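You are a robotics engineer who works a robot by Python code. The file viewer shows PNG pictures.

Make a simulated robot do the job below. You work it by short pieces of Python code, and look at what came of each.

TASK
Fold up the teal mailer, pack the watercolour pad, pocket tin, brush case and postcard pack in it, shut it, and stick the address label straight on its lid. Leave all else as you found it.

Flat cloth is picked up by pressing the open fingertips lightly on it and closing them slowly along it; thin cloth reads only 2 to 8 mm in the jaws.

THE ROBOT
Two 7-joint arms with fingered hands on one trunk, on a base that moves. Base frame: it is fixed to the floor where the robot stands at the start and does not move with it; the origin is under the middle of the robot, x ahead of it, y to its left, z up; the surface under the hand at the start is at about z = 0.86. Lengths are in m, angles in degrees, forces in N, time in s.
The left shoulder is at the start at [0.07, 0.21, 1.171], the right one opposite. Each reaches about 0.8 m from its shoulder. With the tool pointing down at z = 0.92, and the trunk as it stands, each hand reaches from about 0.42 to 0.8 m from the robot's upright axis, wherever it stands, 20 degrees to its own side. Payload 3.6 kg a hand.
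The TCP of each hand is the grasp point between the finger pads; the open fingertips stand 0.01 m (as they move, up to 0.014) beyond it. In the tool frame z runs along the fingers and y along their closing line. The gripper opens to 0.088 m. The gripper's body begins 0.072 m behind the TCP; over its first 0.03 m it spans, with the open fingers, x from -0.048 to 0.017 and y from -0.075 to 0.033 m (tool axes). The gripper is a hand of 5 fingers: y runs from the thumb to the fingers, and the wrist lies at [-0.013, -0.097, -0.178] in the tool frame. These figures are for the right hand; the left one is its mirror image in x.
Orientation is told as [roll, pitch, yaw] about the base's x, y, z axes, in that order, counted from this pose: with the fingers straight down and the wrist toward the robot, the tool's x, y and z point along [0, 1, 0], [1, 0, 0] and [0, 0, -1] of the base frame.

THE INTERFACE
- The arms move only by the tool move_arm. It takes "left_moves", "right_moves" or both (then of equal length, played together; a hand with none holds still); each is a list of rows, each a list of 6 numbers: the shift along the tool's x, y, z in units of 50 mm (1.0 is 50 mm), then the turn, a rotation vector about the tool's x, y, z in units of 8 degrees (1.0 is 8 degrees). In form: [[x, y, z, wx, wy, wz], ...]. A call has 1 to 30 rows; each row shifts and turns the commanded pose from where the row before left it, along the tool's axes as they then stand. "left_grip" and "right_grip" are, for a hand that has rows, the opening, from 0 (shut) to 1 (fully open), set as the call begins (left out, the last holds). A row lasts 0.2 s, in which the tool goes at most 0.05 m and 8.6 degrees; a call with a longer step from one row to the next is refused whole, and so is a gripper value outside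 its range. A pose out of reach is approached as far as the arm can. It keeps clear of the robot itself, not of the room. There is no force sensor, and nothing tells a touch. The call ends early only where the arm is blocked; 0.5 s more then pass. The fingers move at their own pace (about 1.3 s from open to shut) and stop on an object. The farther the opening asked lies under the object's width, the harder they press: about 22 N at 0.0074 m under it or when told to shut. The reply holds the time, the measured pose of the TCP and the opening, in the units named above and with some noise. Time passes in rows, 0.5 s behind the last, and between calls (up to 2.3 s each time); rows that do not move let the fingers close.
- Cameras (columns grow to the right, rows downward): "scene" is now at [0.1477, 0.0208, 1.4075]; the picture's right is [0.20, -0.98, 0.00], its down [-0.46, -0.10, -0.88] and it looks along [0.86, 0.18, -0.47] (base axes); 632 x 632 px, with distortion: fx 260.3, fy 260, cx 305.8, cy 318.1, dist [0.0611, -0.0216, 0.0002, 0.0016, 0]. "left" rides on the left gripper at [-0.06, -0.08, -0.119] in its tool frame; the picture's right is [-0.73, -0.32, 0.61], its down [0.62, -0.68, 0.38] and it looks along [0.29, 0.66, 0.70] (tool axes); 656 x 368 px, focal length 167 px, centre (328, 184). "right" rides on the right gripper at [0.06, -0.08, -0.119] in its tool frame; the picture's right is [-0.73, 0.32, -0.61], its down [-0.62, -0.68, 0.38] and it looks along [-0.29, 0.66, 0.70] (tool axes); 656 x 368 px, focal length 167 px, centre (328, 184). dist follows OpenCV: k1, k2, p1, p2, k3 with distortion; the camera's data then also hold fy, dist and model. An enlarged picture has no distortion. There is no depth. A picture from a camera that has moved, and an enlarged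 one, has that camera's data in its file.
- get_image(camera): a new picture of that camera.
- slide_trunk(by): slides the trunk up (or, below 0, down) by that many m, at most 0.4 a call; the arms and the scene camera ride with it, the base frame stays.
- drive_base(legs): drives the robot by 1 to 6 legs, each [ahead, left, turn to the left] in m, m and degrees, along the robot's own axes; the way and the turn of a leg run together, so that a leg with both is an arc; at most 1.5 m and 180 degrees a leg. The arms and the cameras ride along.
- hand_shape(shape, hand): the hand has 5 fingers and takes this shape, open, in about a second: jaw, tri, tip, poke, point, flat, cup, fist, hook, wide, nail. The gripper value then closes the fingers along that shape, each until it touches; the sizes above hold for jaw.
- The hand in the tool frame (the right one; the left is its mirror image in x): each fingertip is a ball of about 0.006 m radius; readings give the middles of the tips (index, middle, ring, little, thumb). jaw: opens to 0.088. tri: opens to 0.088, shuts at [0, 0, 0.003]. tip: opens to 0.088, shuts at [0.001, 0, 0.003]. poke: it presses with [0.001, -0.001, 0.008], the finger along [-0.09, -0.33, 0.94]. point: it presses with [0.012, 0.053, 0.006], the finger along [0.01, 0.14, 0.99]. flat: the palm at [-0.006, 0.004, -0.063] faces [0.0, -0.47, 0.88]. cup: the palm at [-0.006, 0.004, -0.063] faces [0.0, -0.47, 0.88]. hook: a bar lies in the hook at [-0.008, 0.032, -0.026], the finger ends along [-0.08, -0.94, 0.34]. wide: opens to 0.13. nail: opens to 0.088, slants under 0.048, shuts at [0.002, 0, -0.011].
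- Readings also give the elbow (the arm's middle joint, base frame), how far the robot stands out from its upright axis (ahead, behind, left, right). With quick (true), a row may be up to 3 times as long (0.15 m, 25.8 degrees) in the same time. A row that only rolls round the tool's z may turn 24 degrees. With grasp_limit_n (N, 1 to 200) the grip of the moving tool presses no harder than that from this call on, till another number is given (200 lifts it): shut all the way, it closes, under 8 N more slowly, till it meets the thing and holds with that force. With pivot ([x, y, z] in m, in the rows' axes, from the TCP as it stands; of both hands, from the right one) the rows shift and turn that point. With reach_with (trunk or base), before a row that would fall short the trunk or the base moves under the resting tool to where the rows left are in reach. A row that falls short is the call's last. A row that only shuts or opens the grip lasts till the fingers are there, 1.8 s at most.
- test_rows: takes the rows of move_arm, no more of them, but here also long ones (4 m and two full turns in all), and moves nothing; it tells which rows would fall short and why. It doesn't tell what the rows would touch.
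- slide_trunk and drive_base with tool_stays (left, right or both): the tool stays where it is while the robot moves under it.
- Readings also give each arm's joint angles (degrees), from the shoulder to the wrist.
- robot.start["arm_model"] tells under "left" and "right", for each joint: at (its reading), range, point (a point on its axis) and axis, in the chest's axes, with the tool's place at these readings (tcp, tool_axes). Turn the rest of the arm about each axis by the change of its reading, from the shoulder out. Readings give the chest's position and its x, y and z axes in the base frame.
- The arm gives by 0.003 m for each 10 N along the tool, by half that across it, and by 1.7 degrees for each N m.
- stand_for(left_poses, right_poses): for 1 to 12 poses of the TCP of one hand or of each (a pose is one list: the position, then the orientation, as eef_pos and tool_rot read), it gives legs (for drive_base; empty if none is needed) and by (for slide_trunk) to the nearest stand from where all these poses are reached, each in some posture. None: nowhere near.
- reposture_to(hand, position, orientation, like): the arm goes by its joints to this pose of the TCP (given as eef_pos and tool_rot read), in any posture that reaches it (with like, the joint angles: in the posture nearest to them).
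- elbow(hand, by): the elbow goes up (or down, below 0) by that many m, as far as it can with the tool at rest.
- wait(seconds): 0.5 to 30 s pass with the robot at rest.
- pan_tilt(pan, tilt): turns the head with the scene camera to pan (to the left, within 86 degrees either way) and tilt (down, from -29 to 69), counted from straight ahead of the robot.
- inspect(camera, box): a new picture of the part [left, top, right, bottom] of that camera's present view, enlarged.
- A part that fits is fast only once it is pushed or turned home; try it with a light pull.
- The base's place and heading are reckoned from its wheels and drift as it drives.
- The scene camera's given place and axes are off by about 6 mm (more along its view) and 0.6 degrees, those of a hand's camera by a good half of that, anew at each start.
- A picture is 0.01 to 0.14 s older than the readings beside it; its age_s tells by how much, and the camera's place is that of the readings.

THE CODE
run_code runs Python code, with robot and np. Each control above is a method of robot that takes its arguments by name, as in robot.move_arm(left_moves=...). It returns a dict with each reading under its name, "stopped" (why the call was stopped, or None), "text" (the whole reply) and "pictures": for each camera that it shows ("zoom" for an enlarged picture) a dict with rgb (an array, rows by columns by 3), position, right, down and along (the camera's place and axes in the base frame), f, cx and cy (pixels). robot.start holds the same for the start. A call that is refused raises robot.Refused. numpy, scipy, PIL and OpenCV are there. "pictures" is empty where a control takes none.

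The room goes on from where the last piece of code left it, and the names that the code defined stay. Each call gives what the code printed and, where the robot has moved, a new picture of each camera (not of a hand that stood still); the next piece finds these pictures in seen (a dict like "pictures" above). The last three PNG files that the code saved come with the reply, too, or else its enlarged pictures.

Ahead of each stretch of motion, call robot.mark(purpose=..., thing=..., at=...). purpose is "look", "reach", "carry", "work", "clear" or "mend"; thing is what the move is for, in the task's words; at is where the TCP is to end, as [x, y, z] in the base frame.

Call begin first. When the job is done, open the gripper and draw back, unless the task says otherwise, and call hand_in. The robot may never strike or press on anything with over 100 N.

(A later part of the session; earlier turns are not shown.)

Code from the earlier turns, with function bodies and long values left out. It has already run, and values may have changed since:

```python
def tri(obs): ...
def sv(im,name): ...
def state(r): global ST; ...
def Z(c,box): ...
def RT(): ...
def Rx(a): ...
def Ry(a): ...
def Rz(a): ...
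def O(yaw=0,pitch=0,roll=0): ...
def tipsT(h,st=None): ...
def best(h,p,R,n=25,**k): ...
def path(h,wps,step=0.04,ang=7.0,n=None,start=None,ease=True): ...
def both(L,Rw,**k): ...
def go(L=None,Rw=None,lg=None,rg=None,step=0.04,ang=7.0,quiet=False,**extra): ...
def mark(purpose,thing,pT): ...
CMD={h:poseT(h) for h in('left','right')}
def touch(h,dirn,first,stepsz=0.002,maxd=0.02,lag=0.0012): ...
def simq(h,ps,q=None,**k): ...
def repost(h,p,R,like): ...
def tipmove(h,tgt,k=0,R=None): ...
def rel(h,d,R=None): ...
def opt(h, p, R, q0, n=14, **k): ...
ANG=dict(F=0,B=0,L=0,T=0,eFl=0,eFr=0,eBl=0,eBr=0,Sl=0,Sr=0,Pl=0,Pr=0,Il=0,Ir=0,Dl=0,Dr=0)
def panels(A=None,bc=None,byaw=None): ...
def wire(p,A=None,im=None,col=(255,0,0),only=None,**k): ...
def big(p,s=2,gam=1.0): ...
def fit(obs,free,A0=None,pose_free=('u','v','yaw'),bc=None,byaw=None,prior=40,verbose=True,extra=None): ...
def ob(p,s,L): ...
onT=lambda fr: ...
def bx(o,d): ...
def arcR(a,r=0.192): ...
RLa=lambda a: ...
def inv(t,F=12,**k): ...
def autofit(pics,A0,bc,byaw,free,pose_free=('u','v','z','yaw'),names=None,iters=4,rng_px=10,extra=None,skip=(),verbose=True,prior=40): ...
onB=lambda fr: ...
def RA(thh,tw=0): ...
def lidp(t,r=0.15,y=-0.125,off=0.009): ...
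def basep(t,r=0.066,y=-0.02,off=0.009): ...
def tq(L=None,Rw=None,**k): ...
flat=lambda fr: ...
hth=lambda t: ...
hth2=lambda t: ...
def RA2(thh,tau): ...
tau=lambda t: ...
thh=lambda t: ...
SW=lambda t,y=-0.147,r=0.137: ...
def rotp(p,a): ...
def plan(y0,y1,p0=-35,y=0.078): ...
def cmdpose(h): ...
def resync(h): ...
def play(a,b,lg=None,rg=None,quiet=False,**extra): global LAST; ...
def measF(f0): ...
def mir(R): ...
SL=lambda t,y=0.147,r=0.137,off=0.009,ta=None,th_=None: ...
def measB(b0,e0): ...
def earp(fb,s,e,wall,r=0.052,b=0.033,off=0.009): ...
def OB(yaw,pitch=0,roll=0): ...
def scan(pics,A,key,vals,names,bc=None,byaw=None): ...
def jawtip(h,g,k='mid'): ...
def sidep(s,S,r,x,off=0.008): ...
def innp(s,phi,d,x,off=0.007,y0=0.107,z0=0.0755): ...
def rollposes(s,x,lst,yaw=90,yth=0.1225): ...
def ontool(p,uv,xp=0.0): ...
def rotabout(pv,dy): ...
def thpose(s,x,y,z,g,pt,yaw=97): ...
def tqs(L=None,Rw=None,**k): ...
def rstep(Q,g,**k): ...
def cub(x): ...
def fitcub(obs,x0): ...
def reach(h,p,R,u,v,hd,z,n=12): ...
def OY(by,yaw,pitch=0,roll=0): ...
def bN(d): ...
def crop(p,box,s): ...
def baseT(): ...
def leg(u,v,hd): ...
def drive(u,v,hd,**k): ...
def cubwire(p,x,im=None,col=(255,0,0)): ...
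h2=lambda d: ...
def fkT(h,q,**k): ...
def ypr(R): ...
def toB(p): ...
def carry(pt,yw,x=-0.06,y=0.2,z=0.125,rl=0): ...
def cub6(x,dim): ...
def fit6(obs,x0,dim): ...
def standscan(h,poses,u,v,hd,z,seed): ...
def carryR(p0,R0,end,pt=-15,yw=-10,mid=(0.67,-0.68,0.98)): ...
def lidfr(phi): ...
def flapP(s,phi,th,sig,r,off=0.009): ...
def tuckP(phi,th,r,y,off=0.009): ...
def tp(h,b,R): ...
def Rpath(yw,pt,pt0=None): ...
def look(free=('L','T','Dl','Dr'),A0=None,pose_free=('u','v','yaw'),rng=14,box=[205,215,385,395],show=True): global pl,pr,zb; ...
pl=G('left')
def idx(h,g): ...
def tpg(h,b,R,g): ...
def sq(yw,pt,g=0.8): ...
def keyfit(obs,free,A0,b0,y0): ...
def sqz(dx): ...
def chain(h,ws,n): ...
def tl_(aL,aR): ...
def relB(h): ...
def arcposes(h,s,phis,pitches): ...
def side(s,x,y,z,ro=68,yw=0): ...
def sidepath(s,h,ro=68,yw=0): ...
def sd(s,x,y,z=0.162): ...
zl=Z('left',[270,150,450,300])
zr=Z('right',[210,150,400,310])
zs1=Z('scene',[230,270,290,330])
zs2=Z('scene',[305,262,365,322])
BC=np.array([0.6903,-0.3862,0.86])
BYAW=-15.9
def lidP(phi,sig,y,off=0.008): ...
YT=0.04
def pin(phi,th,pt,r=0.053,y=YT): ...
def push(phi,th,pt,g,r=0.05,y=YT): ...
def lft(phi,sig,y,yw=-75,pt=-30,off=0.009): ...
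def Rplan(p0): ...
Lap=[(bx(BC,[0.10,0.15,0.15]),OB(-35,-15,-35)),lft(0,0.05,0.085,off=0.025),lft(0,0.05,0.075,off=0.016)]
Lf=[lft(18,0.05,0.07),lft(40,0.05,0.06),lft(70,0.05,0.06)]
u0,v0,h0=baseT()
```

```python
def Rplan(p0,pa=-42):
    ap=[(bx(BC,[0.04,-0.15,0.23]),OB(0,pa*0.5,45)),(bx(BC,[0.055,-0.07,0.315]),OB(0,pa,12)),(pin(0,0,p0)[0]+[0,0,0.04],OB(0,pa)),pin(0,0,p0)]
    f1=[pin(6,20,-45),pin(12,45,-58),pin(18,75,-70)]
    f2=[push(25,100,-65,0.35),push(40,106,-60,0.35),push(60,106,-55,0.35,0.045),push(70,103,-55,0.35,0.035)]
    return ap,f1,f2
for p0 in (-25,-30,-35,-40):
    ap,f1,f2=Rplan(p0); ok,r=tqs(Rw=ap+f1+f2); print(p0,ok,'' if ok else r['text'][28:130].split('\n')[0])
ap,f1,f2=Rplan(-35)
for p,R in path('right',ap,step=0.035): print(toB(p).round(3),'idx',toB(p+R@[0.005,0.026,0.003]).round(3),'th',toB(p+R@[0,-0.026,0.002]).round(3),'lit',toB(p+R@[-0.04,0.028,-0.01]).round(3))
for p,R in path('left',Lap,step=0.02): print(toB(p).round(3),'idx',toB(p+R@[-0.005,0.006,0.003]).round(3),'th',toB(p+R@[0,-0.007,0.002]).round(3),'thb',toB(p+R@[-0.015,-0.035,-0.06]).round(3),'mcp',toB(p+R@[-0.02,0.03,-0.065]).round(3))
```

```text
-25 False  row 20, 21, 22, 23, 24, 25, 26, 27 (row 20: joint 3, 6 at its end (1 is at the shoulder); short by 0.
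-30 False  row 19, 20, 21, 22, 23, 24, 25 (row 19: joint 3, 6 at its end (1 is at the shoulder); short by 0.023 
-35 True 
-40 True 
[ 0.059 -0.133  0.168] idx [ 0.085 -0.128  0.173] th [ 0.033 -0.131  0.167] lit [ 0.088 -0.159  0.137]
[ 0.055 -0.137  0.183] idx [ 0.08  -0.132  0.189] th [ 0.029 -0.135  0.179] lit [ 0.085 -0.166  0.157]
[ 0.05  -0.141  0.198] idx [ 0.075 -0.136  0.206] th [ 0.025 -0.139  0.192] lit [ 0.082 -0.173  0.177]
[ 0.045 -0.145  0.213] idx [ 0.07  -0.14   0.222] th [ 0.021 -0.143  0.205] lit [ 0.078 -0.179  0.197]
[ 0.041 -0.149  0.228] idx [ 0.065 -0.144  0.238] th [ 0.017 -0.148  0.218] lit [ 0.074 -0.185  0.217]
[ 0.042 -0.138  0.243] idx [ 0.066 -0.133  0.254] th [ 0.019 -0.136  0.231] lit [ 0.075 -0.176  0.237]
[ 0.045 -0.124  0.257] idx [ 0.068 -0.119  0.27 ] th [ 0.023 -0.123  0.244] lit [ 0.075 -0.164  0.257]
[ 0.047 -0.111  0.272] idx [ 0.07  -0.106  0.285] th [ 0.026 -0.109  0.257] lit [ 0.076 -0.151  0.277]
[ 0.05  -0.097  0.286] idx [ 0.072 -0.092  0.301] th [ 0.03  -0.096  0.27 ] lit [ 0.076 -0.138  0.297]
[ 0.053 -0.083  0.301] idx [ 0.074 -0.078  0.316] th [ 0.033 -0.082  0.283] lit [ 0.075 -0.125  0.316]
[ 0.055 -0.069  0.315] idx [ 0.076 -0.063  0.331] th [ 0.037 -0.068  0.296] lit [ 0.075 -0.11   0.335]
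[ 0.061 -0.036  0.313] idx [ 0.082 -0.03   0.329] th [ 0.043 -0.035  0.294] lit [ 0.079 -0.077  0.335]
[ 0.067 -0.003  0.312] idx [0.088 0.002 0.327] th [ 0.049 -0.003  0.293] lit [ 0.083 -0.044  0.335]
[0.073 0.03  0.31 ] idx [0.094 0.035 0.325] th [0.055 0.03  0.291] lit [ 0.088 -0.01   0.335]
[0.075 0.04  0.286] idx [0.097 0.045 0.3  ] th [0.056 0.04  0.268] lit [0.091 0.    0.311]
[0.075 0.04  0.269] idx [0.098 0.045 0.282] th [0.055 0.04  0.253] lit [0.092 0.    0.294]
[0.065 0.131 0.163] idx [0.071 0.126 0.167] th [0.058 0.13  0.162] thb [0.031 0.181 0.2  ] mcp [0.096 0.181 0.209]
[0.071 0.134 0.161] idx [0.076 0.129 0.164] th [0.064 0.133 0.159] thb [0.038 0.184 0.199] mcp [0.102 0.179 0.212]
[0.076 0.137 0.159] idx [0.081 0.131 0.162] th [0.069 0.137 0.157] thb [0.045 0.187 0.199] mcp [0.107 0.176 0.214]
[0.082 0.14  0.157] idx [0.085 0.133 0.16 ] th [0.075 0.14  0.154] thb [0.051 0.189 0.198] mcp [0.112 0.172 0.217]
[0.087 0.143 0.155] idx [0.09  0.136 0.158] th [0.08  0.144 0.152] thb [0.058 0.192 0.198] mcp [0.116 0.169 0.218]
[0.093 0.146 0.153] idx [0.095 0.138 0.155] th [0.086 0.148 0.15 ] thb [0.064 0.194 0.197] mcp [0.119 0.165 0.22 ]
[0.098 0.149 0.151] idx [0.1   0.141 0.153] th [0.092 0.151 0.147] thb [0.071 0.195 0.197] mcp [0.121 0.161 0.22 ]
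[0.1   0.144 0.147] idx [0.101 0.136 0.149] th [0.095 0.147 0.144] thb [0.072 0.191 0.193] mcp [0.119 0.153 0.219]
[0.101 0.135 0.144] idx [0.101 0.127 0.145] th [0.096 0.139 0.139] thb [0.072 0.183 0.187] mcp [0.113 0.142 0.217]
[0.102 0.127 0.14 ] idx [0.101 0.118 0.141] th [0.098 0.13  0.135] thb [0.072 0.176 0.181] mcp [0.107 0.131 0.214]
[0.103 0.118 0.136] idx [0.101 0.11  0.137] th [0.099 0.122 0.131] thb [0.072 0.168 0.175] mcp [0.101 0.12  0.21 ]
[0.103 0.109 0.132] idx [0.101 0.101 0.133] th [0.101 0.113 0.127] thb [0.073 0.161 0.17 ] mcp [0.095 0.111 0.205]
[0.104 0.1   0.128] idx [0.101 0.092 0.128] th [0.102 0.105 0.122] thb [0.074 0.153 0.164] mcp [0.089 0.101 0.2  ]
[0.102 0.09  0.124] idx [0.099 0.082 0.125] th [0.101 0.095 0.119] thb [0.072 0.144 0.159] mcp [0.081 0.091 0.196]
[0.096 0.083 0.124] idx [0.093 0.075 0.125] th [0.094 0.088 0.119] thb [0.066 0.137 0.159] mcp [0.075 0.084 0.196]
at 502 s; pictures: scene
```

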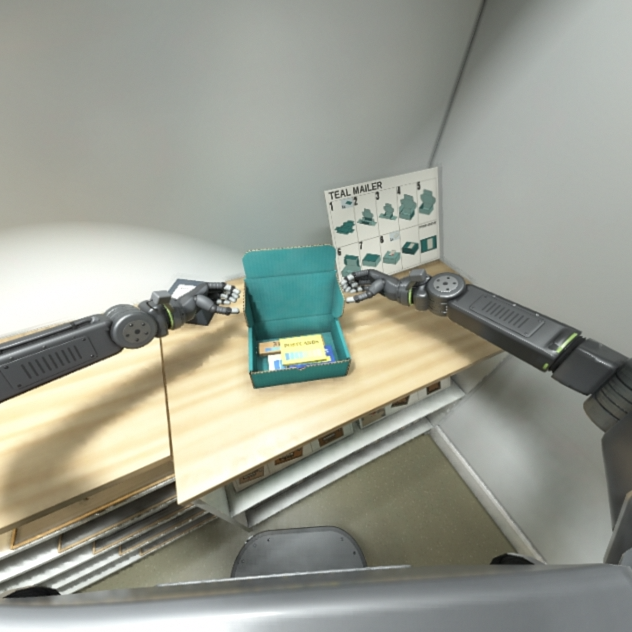

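```python
def lft(phi,sig,y,off=0.009):
    t=min(1,max(0,phi/35)); R=Rz(BYAW)@Ry(13*(1-min(1,t*1.6)))@O(-80,-48+18*t); return tpg('left',lidP(phi,sig,y,off),R,0)
HP={'tip':(-0.005,0.006,0.003,.0065),'dip':(-0.006,0.018,-0.012,.007),'pip':(-0.008,0.027,-0.03,.0075),'mcp':(-0.011,0.022,-0.068,.009),'th':(0,-0.007,0.003,.007),'th2':(-0.001,-0.02,-0.02,.008),'thb':(-0.004,-0.03,-0.06,.015),'palm':(-0.008,-0.01,-0.09,.012)}
for ph,y in((0,0.075),(18,0.07),(40,0.06),(65,0.06)):
    p,R=lft(ph,0.05,y); H,d,n=lidfr(ph); print(ph,{k:(round(float(-(toB(p+R@v[:3])-H)@n-v[3]-0.0015)*1e3),round(float(toB(p+R@v[:3])[1])*1e3)) for k,v in HP.items()})
ap,f1,f2=Rplan(-35); ap[1]=(bx(BC,[0.055,-0.085,0.315]),ap[1][1])
Lap=[(bx(BC,[0.10,0.145,0.15]),Rz(BYAW)@Ry(6)@O(-35,-20,-35)),lft(0,0.05,0.095,off=0.022),lft(0,0.05,0.076,off=0.013)+(0.015,)]
Lf=[lft(18,0.05,0.07),lft(40,0.05,0.06),lft(70,0.05,0.06)]
print(tq(L=Lap+Lf),tq(Rw=ap+f1+f2))
```

```text
0 {'tip': (1, 75), 'dip': (3, 78), 'pip': (4, 85), 'mcp': (-1, 115), 'th': (2, 84), 'th2': (-3, 110), 'thb': (-15, 145), 'palm': (-10, 153)}
18 {'tip': (1, 70), 'dip': (6, 70), 'pip': (10, 74), 'mcp': (10, 100), 'th': (1, 81), 'th2': (-2, 105), 'thb': (-8, 137), 'palm': (3, 139)}
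40 {'tip': (1, 60), 'dip': (12, 57), 'pip': (23, 58), 'mcp': (36, 80), 'th': (-1, 72), 'th2': (2, 94), 'thb': (8, 122), 'palm': (32, 119)}
65 {'tip': (1, 60), 'dip': (18, 57), 'pip': (34, 58), 'mcp': (57, 80), 'th': (-4, 72), 'th2': (5, 94), 'thb': (21, 122), 'palm': (56, 119)}
  T 19 every row is in reach
  T 24 every row is in reach
True True
at 502 s; pictures: scene
```

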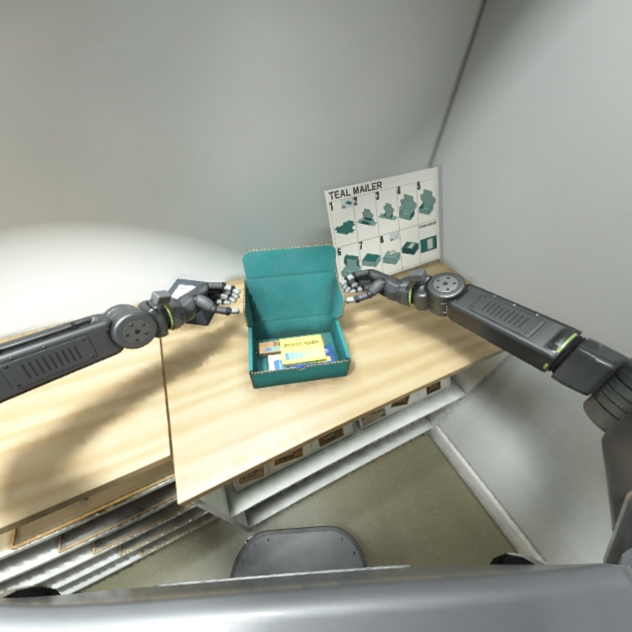

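```python
def lft(phi,sig,y,gap=0.0):
    t=min(1,max(0,phi/50)); R=Rz(BYAW)@Ry(13*(1-min(1,max(0,phi)/22)))@O(-80,-48+28*t); p,R=tpg('left',lidP(phi,sig,y,0.008),R,0); H,d,n=lidfr(phi)
    c=min(-(toB(p+R@v[:3])-H)@n-v[3]-0.0015 for k,v in HP.items() if toB(p+R@v[:3])[1]<0.109)
    return (p-Rz(BYAW)@n*(gap-c),R)
Lap=[(bx(BC,[0.10,0.145,0.15]),Rz(BYAW)@Ry(6)@O(-35,-20,-35)),lft(0,0.05,0.095,0.014),lft(0,0.05,0.074,0.004)+(0.015,)]
aL,aR=both(Lap,ap,step=0.035)
if tl_(aL,aR):
    mark('reach','teal mailer',ap[-1][0])
    play(aL,aR,lg=0.0,rg=0.42)
    A_,b_,y_=look(free=('L','T'),box=[195,205,405,415],rng=8); print(toB(b_))
    for h in('left','right'): print(np.array([toB(t) for t in tipsT(h)]).round(4))
```

```text
NOTE ["left joints allow a turn about the tool's z of: [20.0, -40.0]", "right joints allow a turn about the tool's z of: [90.0, -80.0]"]
left p [ 0.804  -0.3345  0.982 ] err mm [-1.   0.2  0.4] rot [0.2 0.1 0.1] w 0.0001 q [47, 26, -42, 60, 128, -59, -74] elb [0.6  0.02 1.06]
right p [ 0.7751 -0.3676  1.1294] err mm [1.8 0.6 0.1] rot [-0.4 -0.3 -0. ] w 0.0375 q [100, 18, -104, 108, 22, -78, 100] elb [ 0.45 -0.57  1.29]
{'L': 4.3, 'T': -0.3} [ 0.6901 -0.3871  0.86  ] -15.34 n 378 med 0.98
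[ 0.0001 -0.0009  0.    ]
[[0.0899 0.0782 0.1203]
 [0.1045 0.0786 0.1199]
 [0.118  0.0829 0.1186]
 [0.1301 0.0916 0.1236]
 [0.0983 0.0776 0.1282]]
[[0.0984 0.0454 0.2805]
 [0.098  0.0317 0.2813]
 [0.0972 0.0178 0.2845]
 [0.0921 0.0049 0.2934]
 [0.0579 0.0411 0.2533]]
at 507 s; pictures: scene, right, left, a.png, b.png
```

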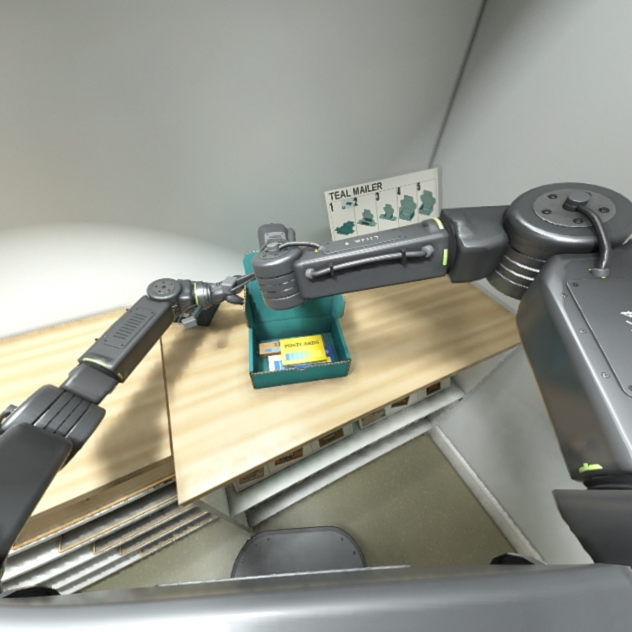

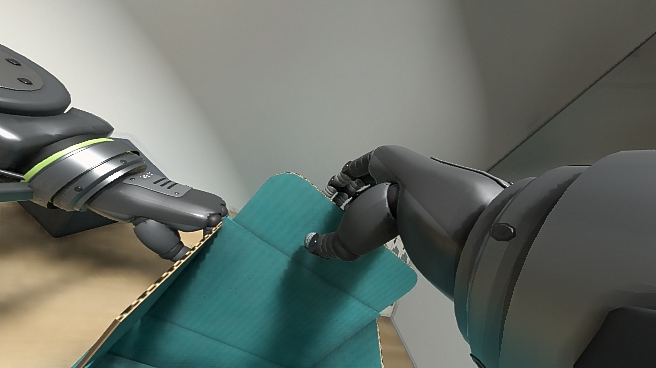

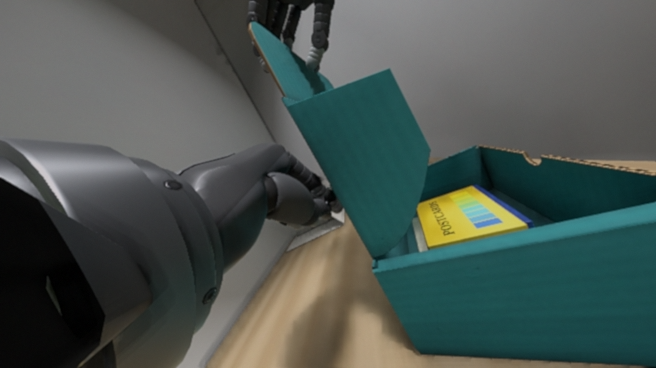

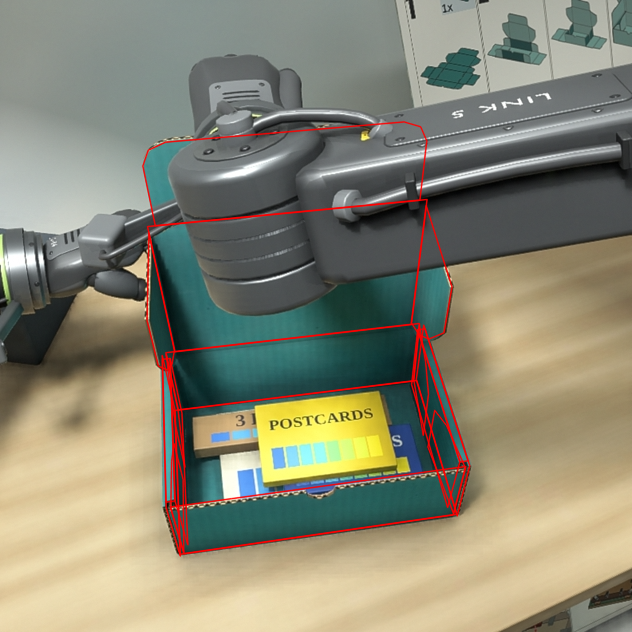

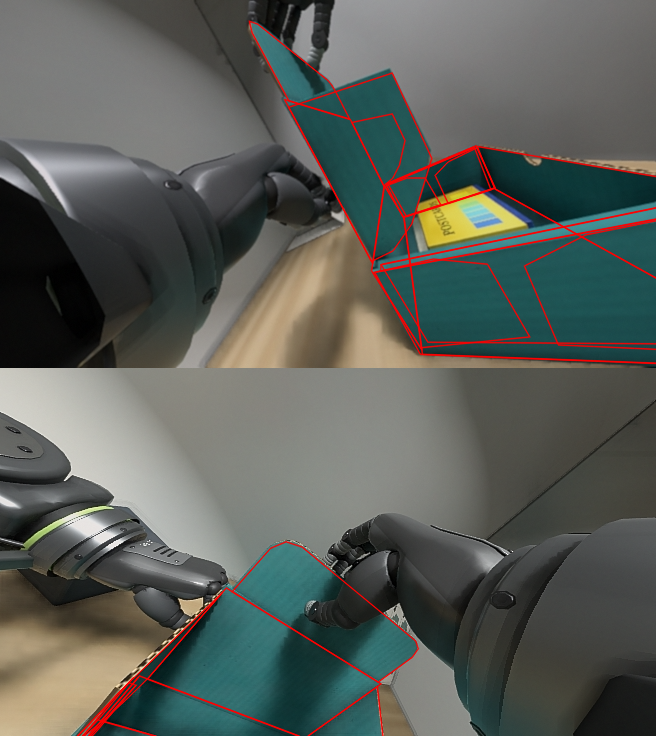

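```python
HP['th']=(0.003,0.007,-0.001,.007); HP['tip']=(-0.005,0.003,0.004,.0065)
ok=tq(Rw=f1+f2,step=0.015,ang=6)
if ok:
    mark('work','teal mailer',f1[-1][0])
    play(None,[CMD['right']]*3,rg=0.0)
    print(np.array([toB(t) for t in tipsT('right')]).round(4))
    A_,b_,y_=look(free=('L','T'),A0=dict(T=8),box=[195,205,405,415],rng=10); print(toB(b_))
```

```text
T 19 right hand would fall short: row 5, 6, 7, 8, 9, 11, 12, 13, 14, 15, 16, 17, 18, 19 (row 5: joint 3, 6 at its end (1 is at the shoulder); short by 0.013 m and 4.0 degrees; another posture of the arm reaches the last pose; with reach_with the robot looks for a place from which the rows are in reach)
at 507 s; pictures: scene
```

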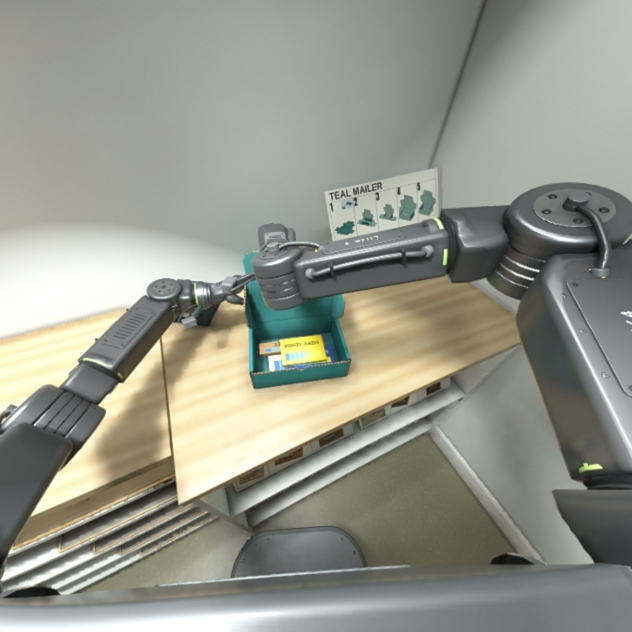

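```python
for pt in (-35,-42,-50):
    bs=best('right',*pin(0,0,pt),n=40); bs=[b for b in bs if b[1][5]<0 and abs(b[1][4])<100]; bs.sort(key=lambda t:-t[2][2])
    print(pt,[(round(float(el[2]),2),round(float(el[1]),2),int(q[5]),int(q[1]),int(q[2])) for m,q,el in bs])
```

```text
-35 [(1.41, -0.49, -61, 2, -134), (1.38, -0.53, -67, 9, -126), (1.31, -0.57, -75, 16, -110), (1.28, -0.58, -77, 18, -104), (1.01, -0.4, -77, -11, -31), (1.01, -0.39, -76, -14, -29), (1.0, -0.38, -75, -16, -27), (1.0, -0.36, -74, -18, -26)]
-42 [(1.39, -0.5, -71, 4, -133), (1.36, -0.53, -74, 8, -127), (1.36, -0.53, -74, 8, -127), (1.36, -0.53, -74, 9, -126), (1.33, -0.55, -77, 12, -120), (1.01, -0.45, -73, -1, -40), (0.99, -0.41, -69, -9, -33), (0.99, -0.35, -63, -19, -26), (0.99, -0.36, -64, -18, -27), (0.99, -0.36, -65, -17, -27), (0.99, -0.36, -65, -16, -28)]
-50 [(1.05, -0.53, -75, 13, -59), (1.04, -0.53, -74, 11, -57), (1.03, -0.52, -72, 10, -54), (1.02, -0.51, -71, 8, -52), (1.02, -0.5, -71, 8, -51), (1.02, -0.5, -70, 7, -50), (1.01, -0.49, -69, 5, -48), (0.98, -0.41, -60, -7, -35), (0.98, -0.41, -59, -7, -35), (0.98, -0.35, -52, -18, -27), (0.98, -0.38, -56, -12, -31), (0.98, -0.38, -56, -12, -31), (0.98, -0.38, -56, -12, -31)]
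at 507 s; pictures: none, as the robot has not moved
```

```python
def pin(phi,th,pt,yw=0,r=0.053,y=YT): R=OB(yw,pt); return (bx(BC,tuckP(phi,th,r,y,0))-R@[0,0,0.003],R)
def push(phi,th,pt,g,r=0.05,y=YT,yw=0): R=OB(yw,pt); return (bx(BC,tuckP(phi,th,r,y,0.008))-R@[0.003,0.006+0.044*g,0.003],R)
def fold(ys):
    f1=[pin(6,20,-42,ys[0]),pin(12,45,-55,ys[1]),pin(18,75,-68,ys[2])]
    f2=[push(25,100,-63,0.35,yw=ys[3]),push(40,106,-58,0.35,yw=ys[3]),push(60,106,-55,0.35,0.045,yw=ys[3]),push(70,103,-55,0.35,0.035,yw=ys[3])]
    return f1,f2
for ys in [(5,10,10,10),(8,15,15,15),(10,20,20,20),(12,25,25,20),(15,30,30,25)]:
    f1,f2=fold(ys); ok,r=tqs(Rw=f1+f2,step=0.015,ang=6); print(ys,ok,'' if ok else r['text'][28:160].split('\n')[0])
```

```text
(5, 10, 10, 10) False  row 5, 6, 7, 8, 9, 12, 16, 18, 19 (row 5: joint 3, 6 at its end (1 is at the shoulder); short by 0.005 m and 2.0 degrees; another p
(8, 15, 15, 15) True 
(10, 20, 20, 20) True 
(12, 25, 25, 20) True 
(15, 30, 30, 25) True
at 507 s; pictures: scene
```

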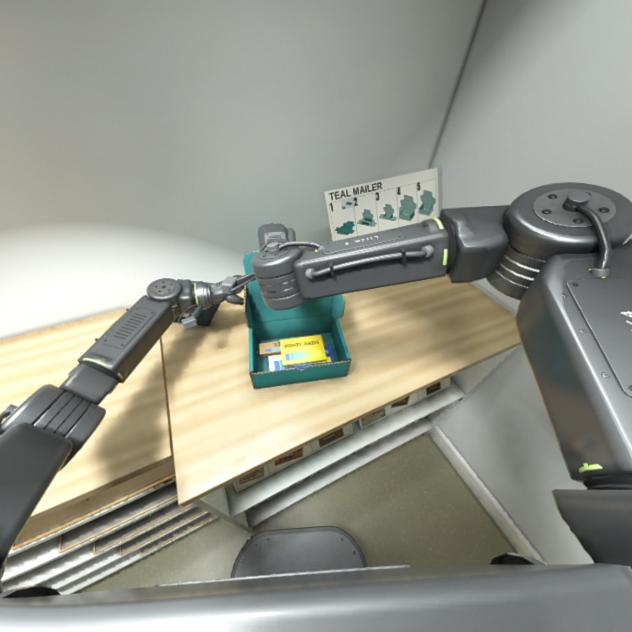

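```python
def RT_(pt,be): return OB(0,pt)@Ry(be)
def pin(phi,th,pt,be=20,r=0.052,y=YT): R=RT_(pt,be); return (bx(BC,tuckP(phi,th,r,y,0))-R@[0,0,0.003],R)
def push(phi,th,pt,g,r=0.05,y=YT,be=20): R=RT_(pt,be); return (bx(BC,tuckP(phi,th,r,y,0.008))-R@[-0.004,0.006+0.044*g,0.003],R)
def fold(be):
    f0=[pin(0,0,-35,be)]
    f1=[pin(6,20,-42,be),pin(12,45,-55,be),pin(18,75,-68,be)]
    f2=[push(25,100,-63,0.35,be=be),push(40,106,-58,0.35,be=be),push(60,106,-55,0.35,0.045,be=be),push(70,103,-55,0.35,0.035,be=be)]
    return f0,f1,f2
for be in (14,18,22,26):
    f0,f1,f2=fold(be); ok,r=tqs(Rw=f0+f1+f2,step=0.015,ang=6); print(be,ok,'' if ok else r['text'][28:160].split('\n')[0])
```

```text
14 True 
18 True 
22 True 
26 True
at 507 s; pictures: scene
```

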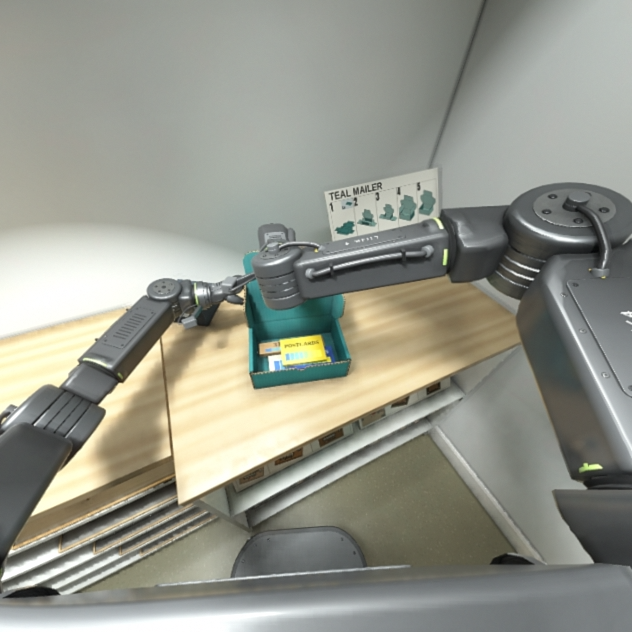

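```python
BE=16; f0,f1,f2=fold(BE)
f0=[(f0[0][0]-Rz(BYAW)@[0.0015,0,0],f0[0][1])]
mark('reach','teal mailer',f0[0][0])
go(Rw=f0,ang=8,quiet=True)
play(None,[CMD['right']]*3,rg=0.0)
print(np.array([toB(t) for t in tipsT('right')]).round(4))
A_,b_,y_=look(free=('L','T'),A0=dict(T=8),box=[195,205,405,415],rng=10); print(toB(b_))
tq(Rw=f1+f2,step=0.015,ang=6)
```

```text
NOTE ["right joints allow a turn about the tool's z of: [80.0, -350.0]"]
NOTE ["right joints allow a turn about the tool's z of: [80.0, -350.0]"]
right p [ 0.7734 -0.3683  1.1271] err mm [ 1.7  0.4 -1.1] rot [-0.   0.2  0. ] w 0.0015 q [96, 28, -101, 112, 15, -62, 106] elb [ 0.42 -0.62  1.26]
[[0.0779 0.0465 0.268 ]
 [0.0781 0.0319 0.2652]
 [0.0788 0.0185 0.2623]
 [0.0768 0.0025 0.2682]
 [0.0684 0.0419 0.2625]]
{'L': 7.0, 'T': 4.4} [ 0.6996 -0.3862  0.86  ] -18.81 n 357 med 0.88
[0.0089 0.0026 0.    ]
  T 19 every row is in reach
at 511 s; pictures: scene, right, a.png, b.png
```

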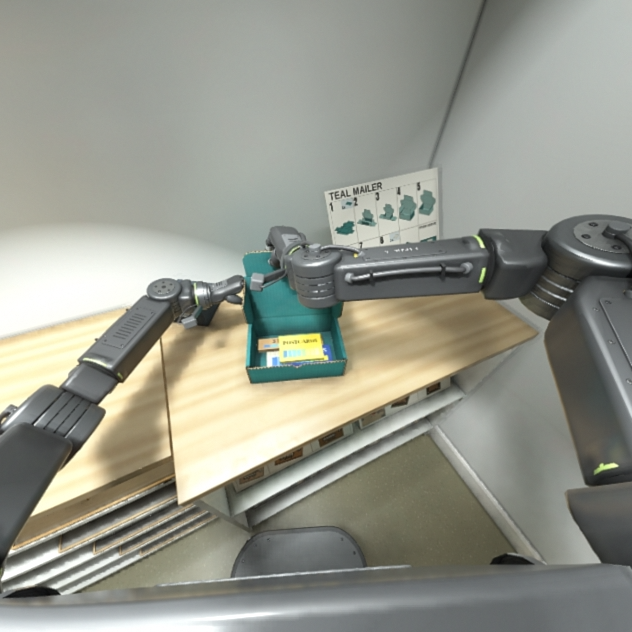

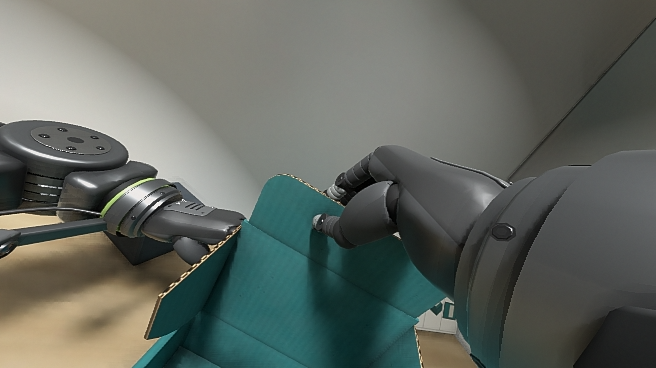

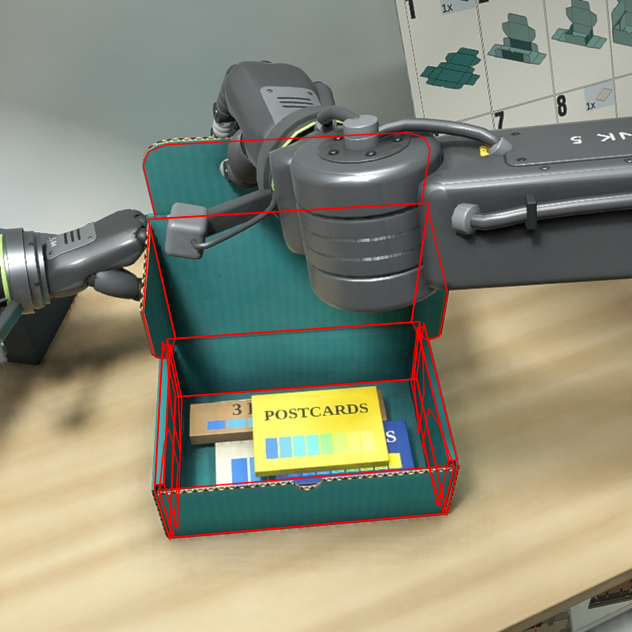

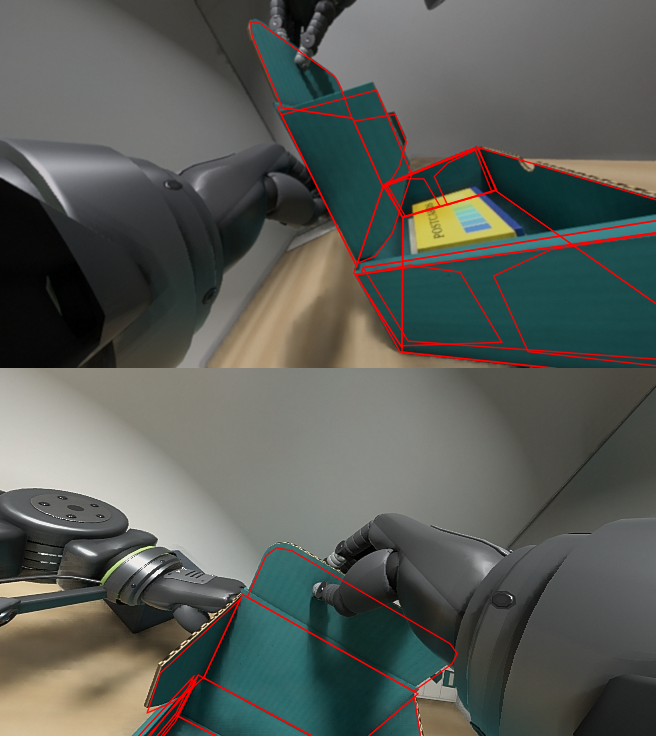

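```python
BC=b_.copy(); BYAW=y_; ANG.update(A_)
print(toB(tipsT('left')[0]).round(4),lidP(3.5,0.046,0.075).round(4))
r_=0.050
Rw=[pin(7,20,-42,BE,r_),pin(12,45,-55,BE,r_)]
Lw=[lft(7,0.048,0.075,0.001),lft(12,0.048,0.074,0.001)]
print(toB(CMD['left'][0]).round(4),[toB(w[0]).round(4) for w in Lw],toB(CMD['right'][0]).round(4),[toB(w[0]).round(4) for w in Rw])
aL=chain('left',Lw,4); aR=chain('right',Rw,4)
if tl_(aL,aR):
    mark('work','teal mailer',Rw[-1][0])
    play(aL,aR)
    print(np.array([toB(t) for t in tipsT('right')]).round(4))
    A_,b_,y_=look(free=('L','T'),A0=dict(L=15.5,T=45),box=[195,205,405,415],rng=12); print(toB(b_))
```

```text
[0.0773 0.0794 0.1203] [0.0818 0.075  0.1213]
[0.0832 0.0828 0.1216] [array([0.0841, 0.0822, 0.1211]), array([0.0824, 0.0813, 0.1223])] [0.0626 0.0398 0.2682] [array([0.035 , 0.0392, 0.2595]), array([0.0034, 0.0392, 0.2397])]
NOTE ["left joints allow a turn about the tool's z of: [20.0, -40.0]", "right joints allow a turn about the tool's z of: [40.0, -220.0]"]
left p [ 0.8039 -0.3347  0.9817] err mm [ 0.1  1.1 -0.6] rot [ 0.   0.1 -0.2] w 0.0001 q [51, 26, -44, 58, 123, -62, -77] elb [0.61 0.01 1.07]
right p [ 0.7102 -0.3484  1.1065] err mm [-5.2  1.7  6.8] rot [-0.3 -0.3  0.3] w 0.0016 q [75, 29, -98, 124, -24, -81, 105] elb [ 0.4  -0.62  1.16]
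[[ 0.0006  0.047   0.2487]
 [ 0.0035  0.0315  0.2469]
 [ 0.0048  0.0165  0.2437]
 [ 0.0004  0.003   0.249 ]
 [-0.0052  0.0419  0.2416]]
{'L': 17.7, 'T': 38.3} [ 0.7018 -0.3872  0.86  ] -19.87 n 235 med 0.83
[ 0.0024 -0.0003  0.    ]
at 514 s; pictures: scene, right, left, a.png, b.png
```

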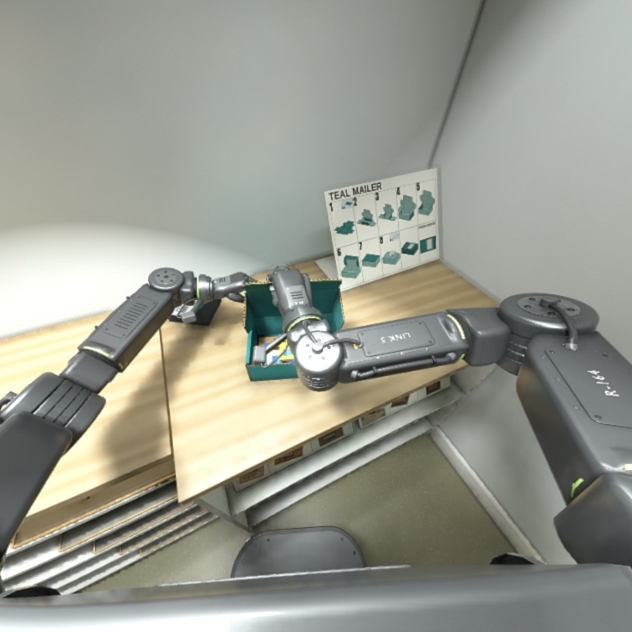

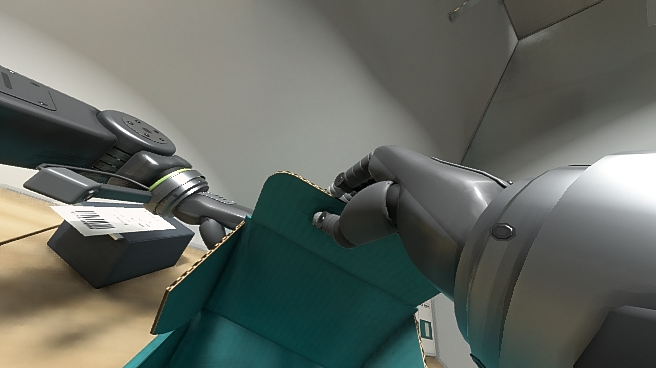

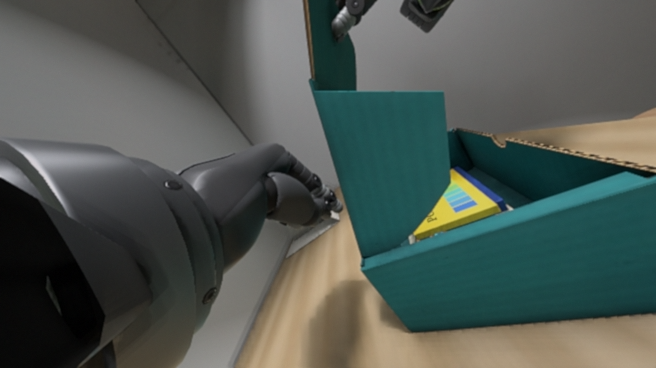

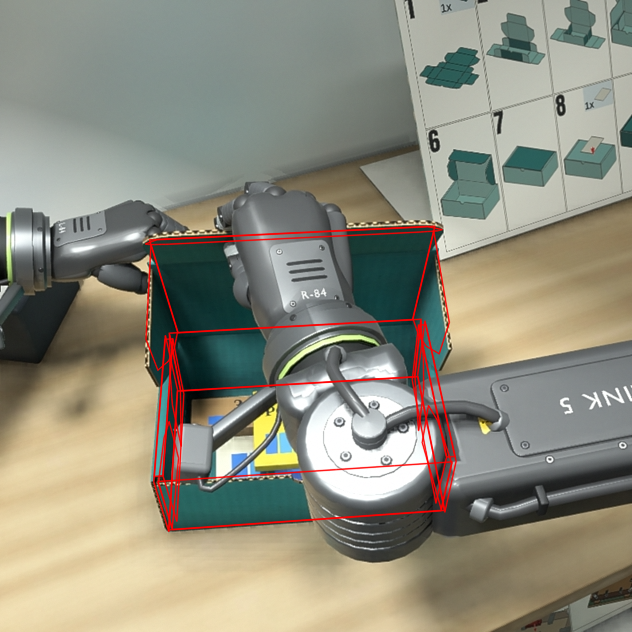

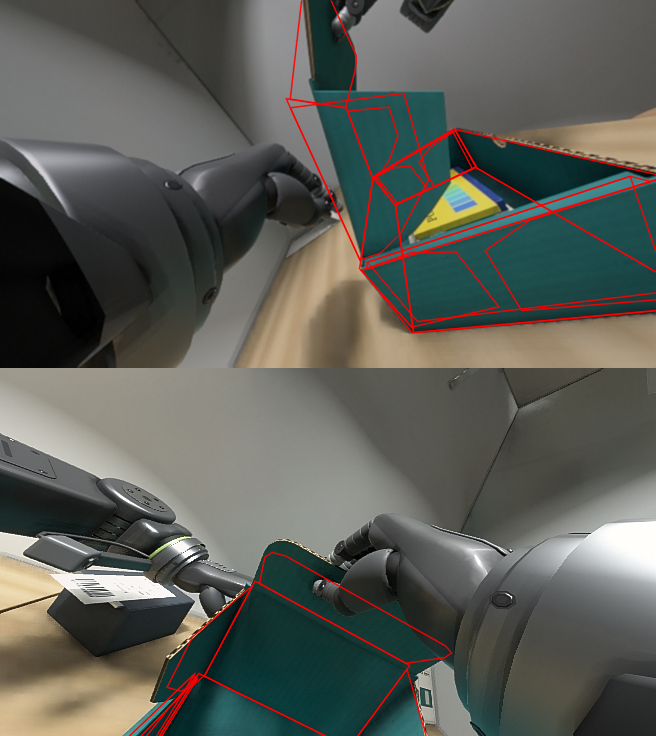

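```python
A_,b_,y_=look(free=('B','L','T'),A0=dict(L=27,T=12),box=[195,205,405,415],rng=10); print(toB(b_))
A2,b2,y2=autofit([pl],A_,b_,y_,['B','L','T'],pose_free=('u','v','z','yaw'),rng_px=6,iters=5)
for h in('left','right'): print(np.array([Rz(-y_)@(t-b_) for t in tipsT(h)]).round(4))
zl=Z('left',[240,0,656,340]); sv(big(zl,2,0.8),'c.png')
```

```text
{'B': 88.9, 'L': 21.6, 'T': 16.1} [ 0.7019 -0.3872  0.86  ] -19.73 n 283 med 0.99
[ 0.0025 -0.0002  0.    ]
{'B': 90.6, 'L': 21.3, 'T': 9.0} [ 0.7041 -0.3869  0.8624] -20.37 n 146 med 0.67
[[0.0733 0.0814 0.1191]
 [0.0878 0.0816 0.1203]
 [0.1014 0.0858 0.1209]
 [0.1129 0.0938 0.1281]
 [0.0807 0.0798 0.1278]]
[[-0.0027  0.0472  0.2487]
 [ 0.0005  0.0317  0.2469]
 [ 0.002   0.0167  0.2437]
 [-0.0022  0.0032  0.249 ]
 [-0.0084  0.042   0.2416]]
at 514 s; pictures: a.png, b.png, c.png
```

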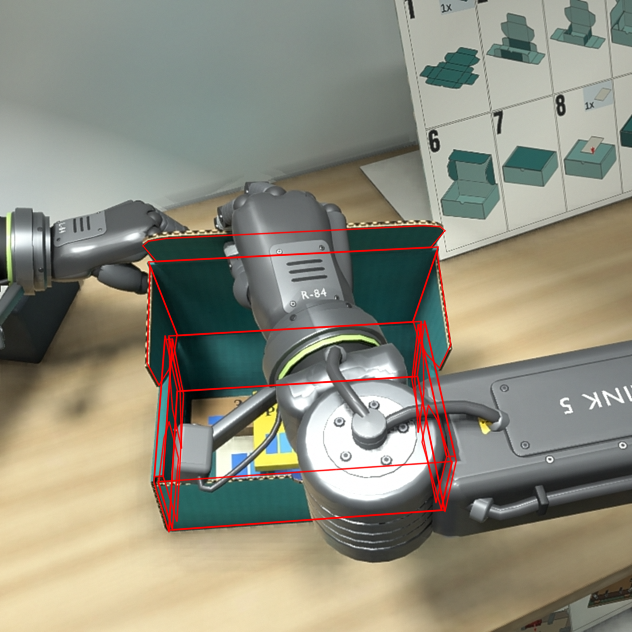

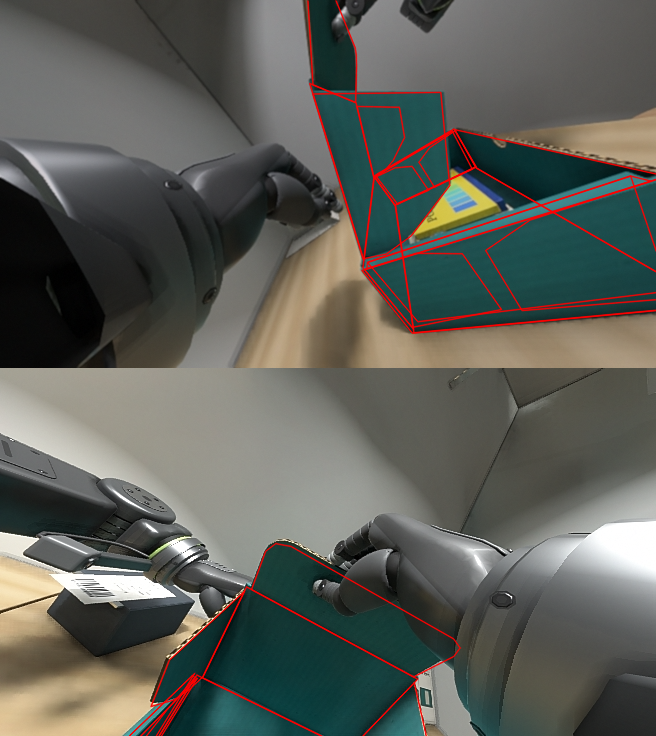

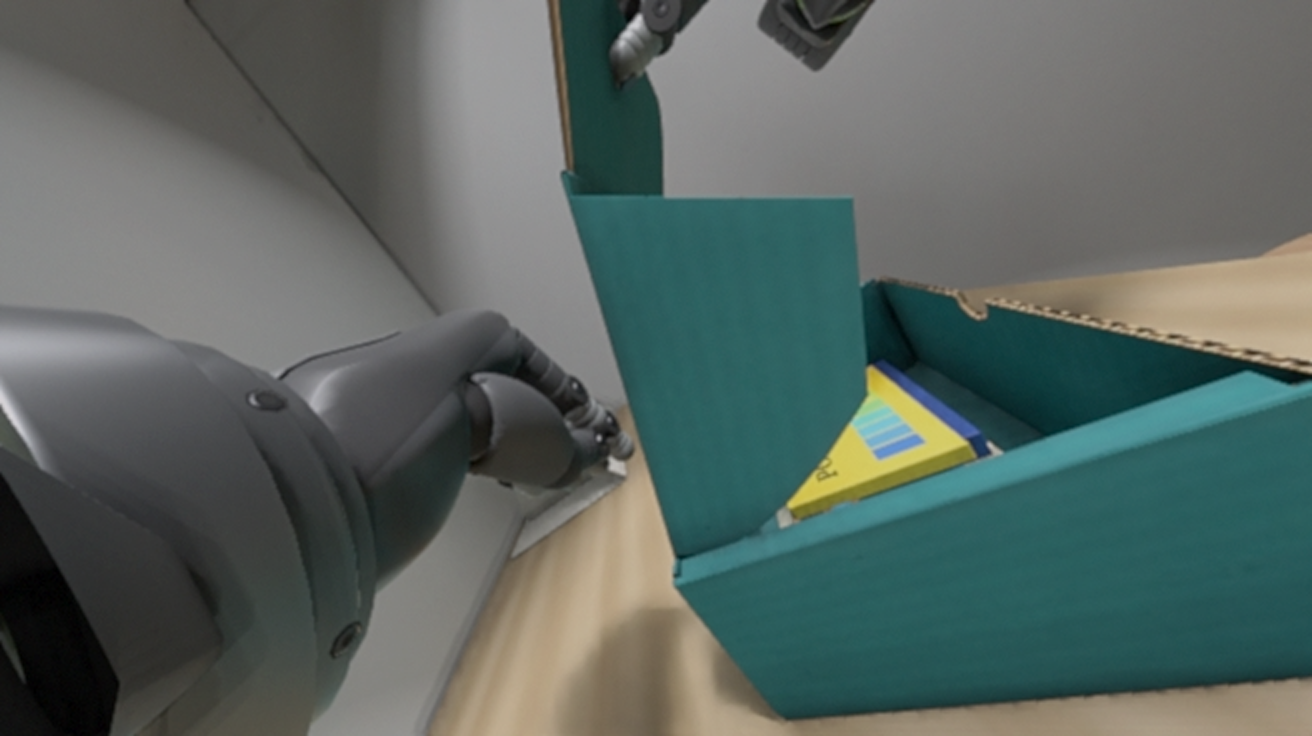

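```python
BC=b_.copy(); BYAW=y_; ANG.update(A_); BE=20
def pinxz(x,z,pt,be=BE,y=YT): R=RT_(pt,be); return (bx(BC,[x,y,z])-R@[0,0,0.003],R)
Rw=[pinxz(-0.006,0.231,-67),pinxz(-0.016,0.215,-76)]
Lw=[lft(17,0.048,0.075,0.0),lft(19,0.048,0.074,0.0)]
aL=chain('left',Lw,2); aR=chain('right',Rw,2)
if tl_(aL,aR):
    play(aL,aR)
    print(np.array([toB(t) for t in tipsT('right')]).round(4))
    A_,b_,y_=look(free=('B','L','T'),A0=dict(L=23,T=45),box=[195,205,405,415],rng=12); print(toB(b_))
```

```text
NOTE ["left joints allow a turn about the tool's z of: [30.0, -40.0]", "right joints allow a turn about the tool's z of: [80.0, -190.0]"]
left p [ 0.7975 -0.3342  0.9834] err mm [0.9 0.5 1. ] rot [-0.2  0.  -0.1] w 0.0001 q [51, 28, -46, 63, 120, -60, -76] elb [0.61 0.02 1.07]
right p [ 0.6918 -0.339   1.0822] err mm [-5.5  5.2  6.5] rot [-0.4 -0.3  0.4] w 0.0014 q [54, 31, -94, 116, -64, -73, 109] elb [ 0.36 -0.6   1.07]
[[-0.0222  0.0479  0.227 ]
 [-0.0179  0.0335  0.2243]
 [-0.0164  0.0202  0.2216]
 [-0.022   0.0044  0.2258]
 [-0.0279  0.0442  0.2175]]
{'B': 87.3, 'L': 32.7, 'T': 24.3} [ 0.708  -0.3895  0.86  ] -22.64 n 333 med 0.96
[ 0.0066 -0.0001  0.    ]
at 516 s; pictures: scene, right, left, a.png, b.png
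```

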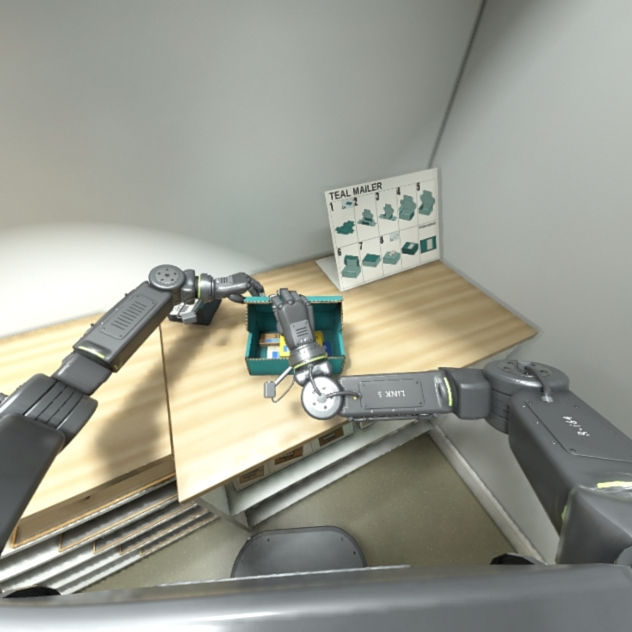

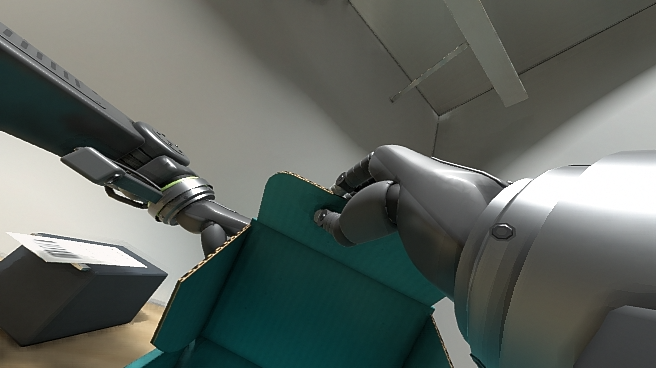

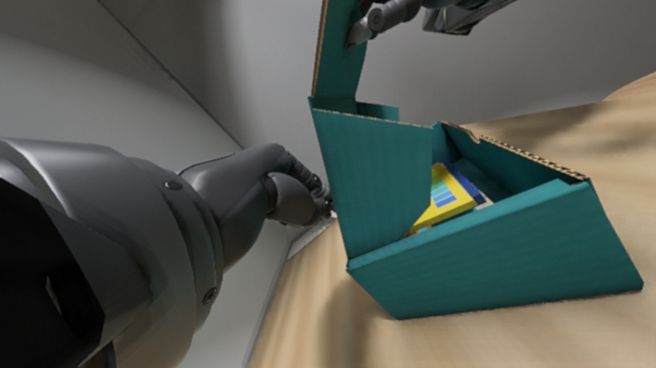

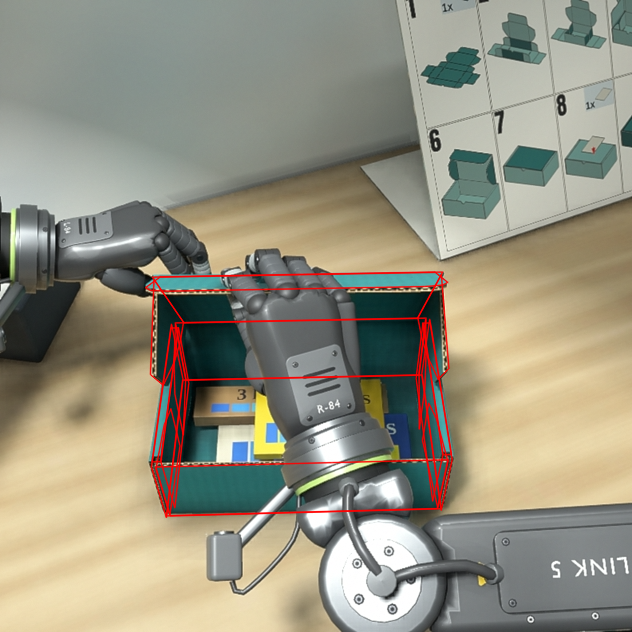

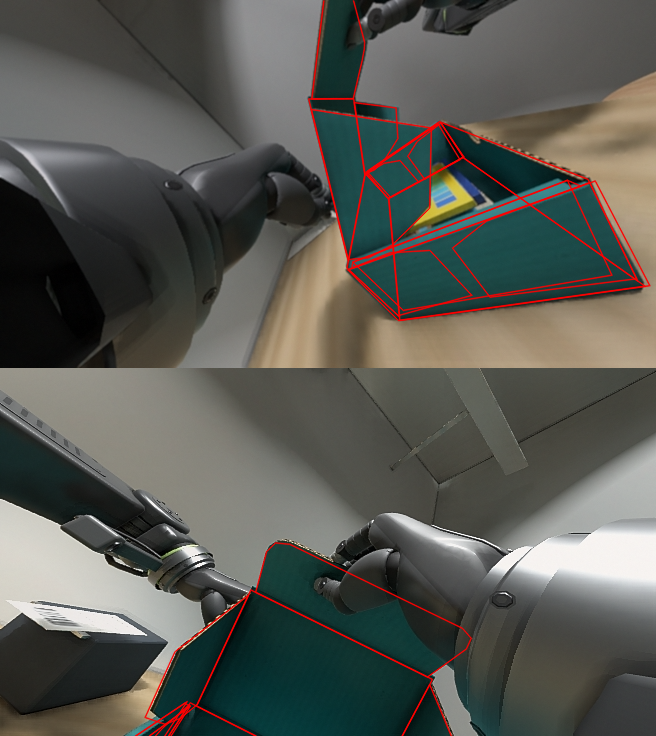

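```python
for h in('left','right'):
    T,txt=cmdpose(h); print(h,((tipsT(h)-T).mean(0)*1e3).round(1))
    p,R=CMD[h]; Tc=np.array([p+R@np.array(t) for t in ST[h+'_fingertips']]); print('  aim - my CMD',((T-Tc).mean(0)*1e3).round(1), ST[h+'_fingertips'])
zs1=Z('scene',[232,290,282,360]); zs2=Z('scene',[312,290,362,360]); zl=Z('left',[330,180,480,290]); zr=Z('right',[120,140,480,368])
sv(np.hstack([big(zs1,1,0.8),big(zs2,1,0.8)]),'a.png'); sv(big(zl,1.8,0.8),'b.png'); sv(big(zr,1.8,0.6),'c.png')
```

```text
left [ 0.4 -0.   1.4]
  aim - my CMD [ 0.5  0.5 -0.4] [[-0.005, -0.0005, 0.0033], [0.009, 0.0027, 0.0029], [0.023, 0.0028, 0.0003], [0.035, 0.0039, -0.0098], [0.001, 0.0074, -0.0019]]
right [-5.2  4.8  6.2]
  aim - my CMD [-0.3  0.3  0.4] [[0.0047, 0.0055, 0.0042], [-0.0104, 0.0038, 0.0037], [-0.0236, 0.0015, 0.0011], [-0.0362, 0.0041, -0.0104], [0.0025, -0.0051, -0.0002]]
at 516 s; pictures: scene, a.png, b.png, c.png
```

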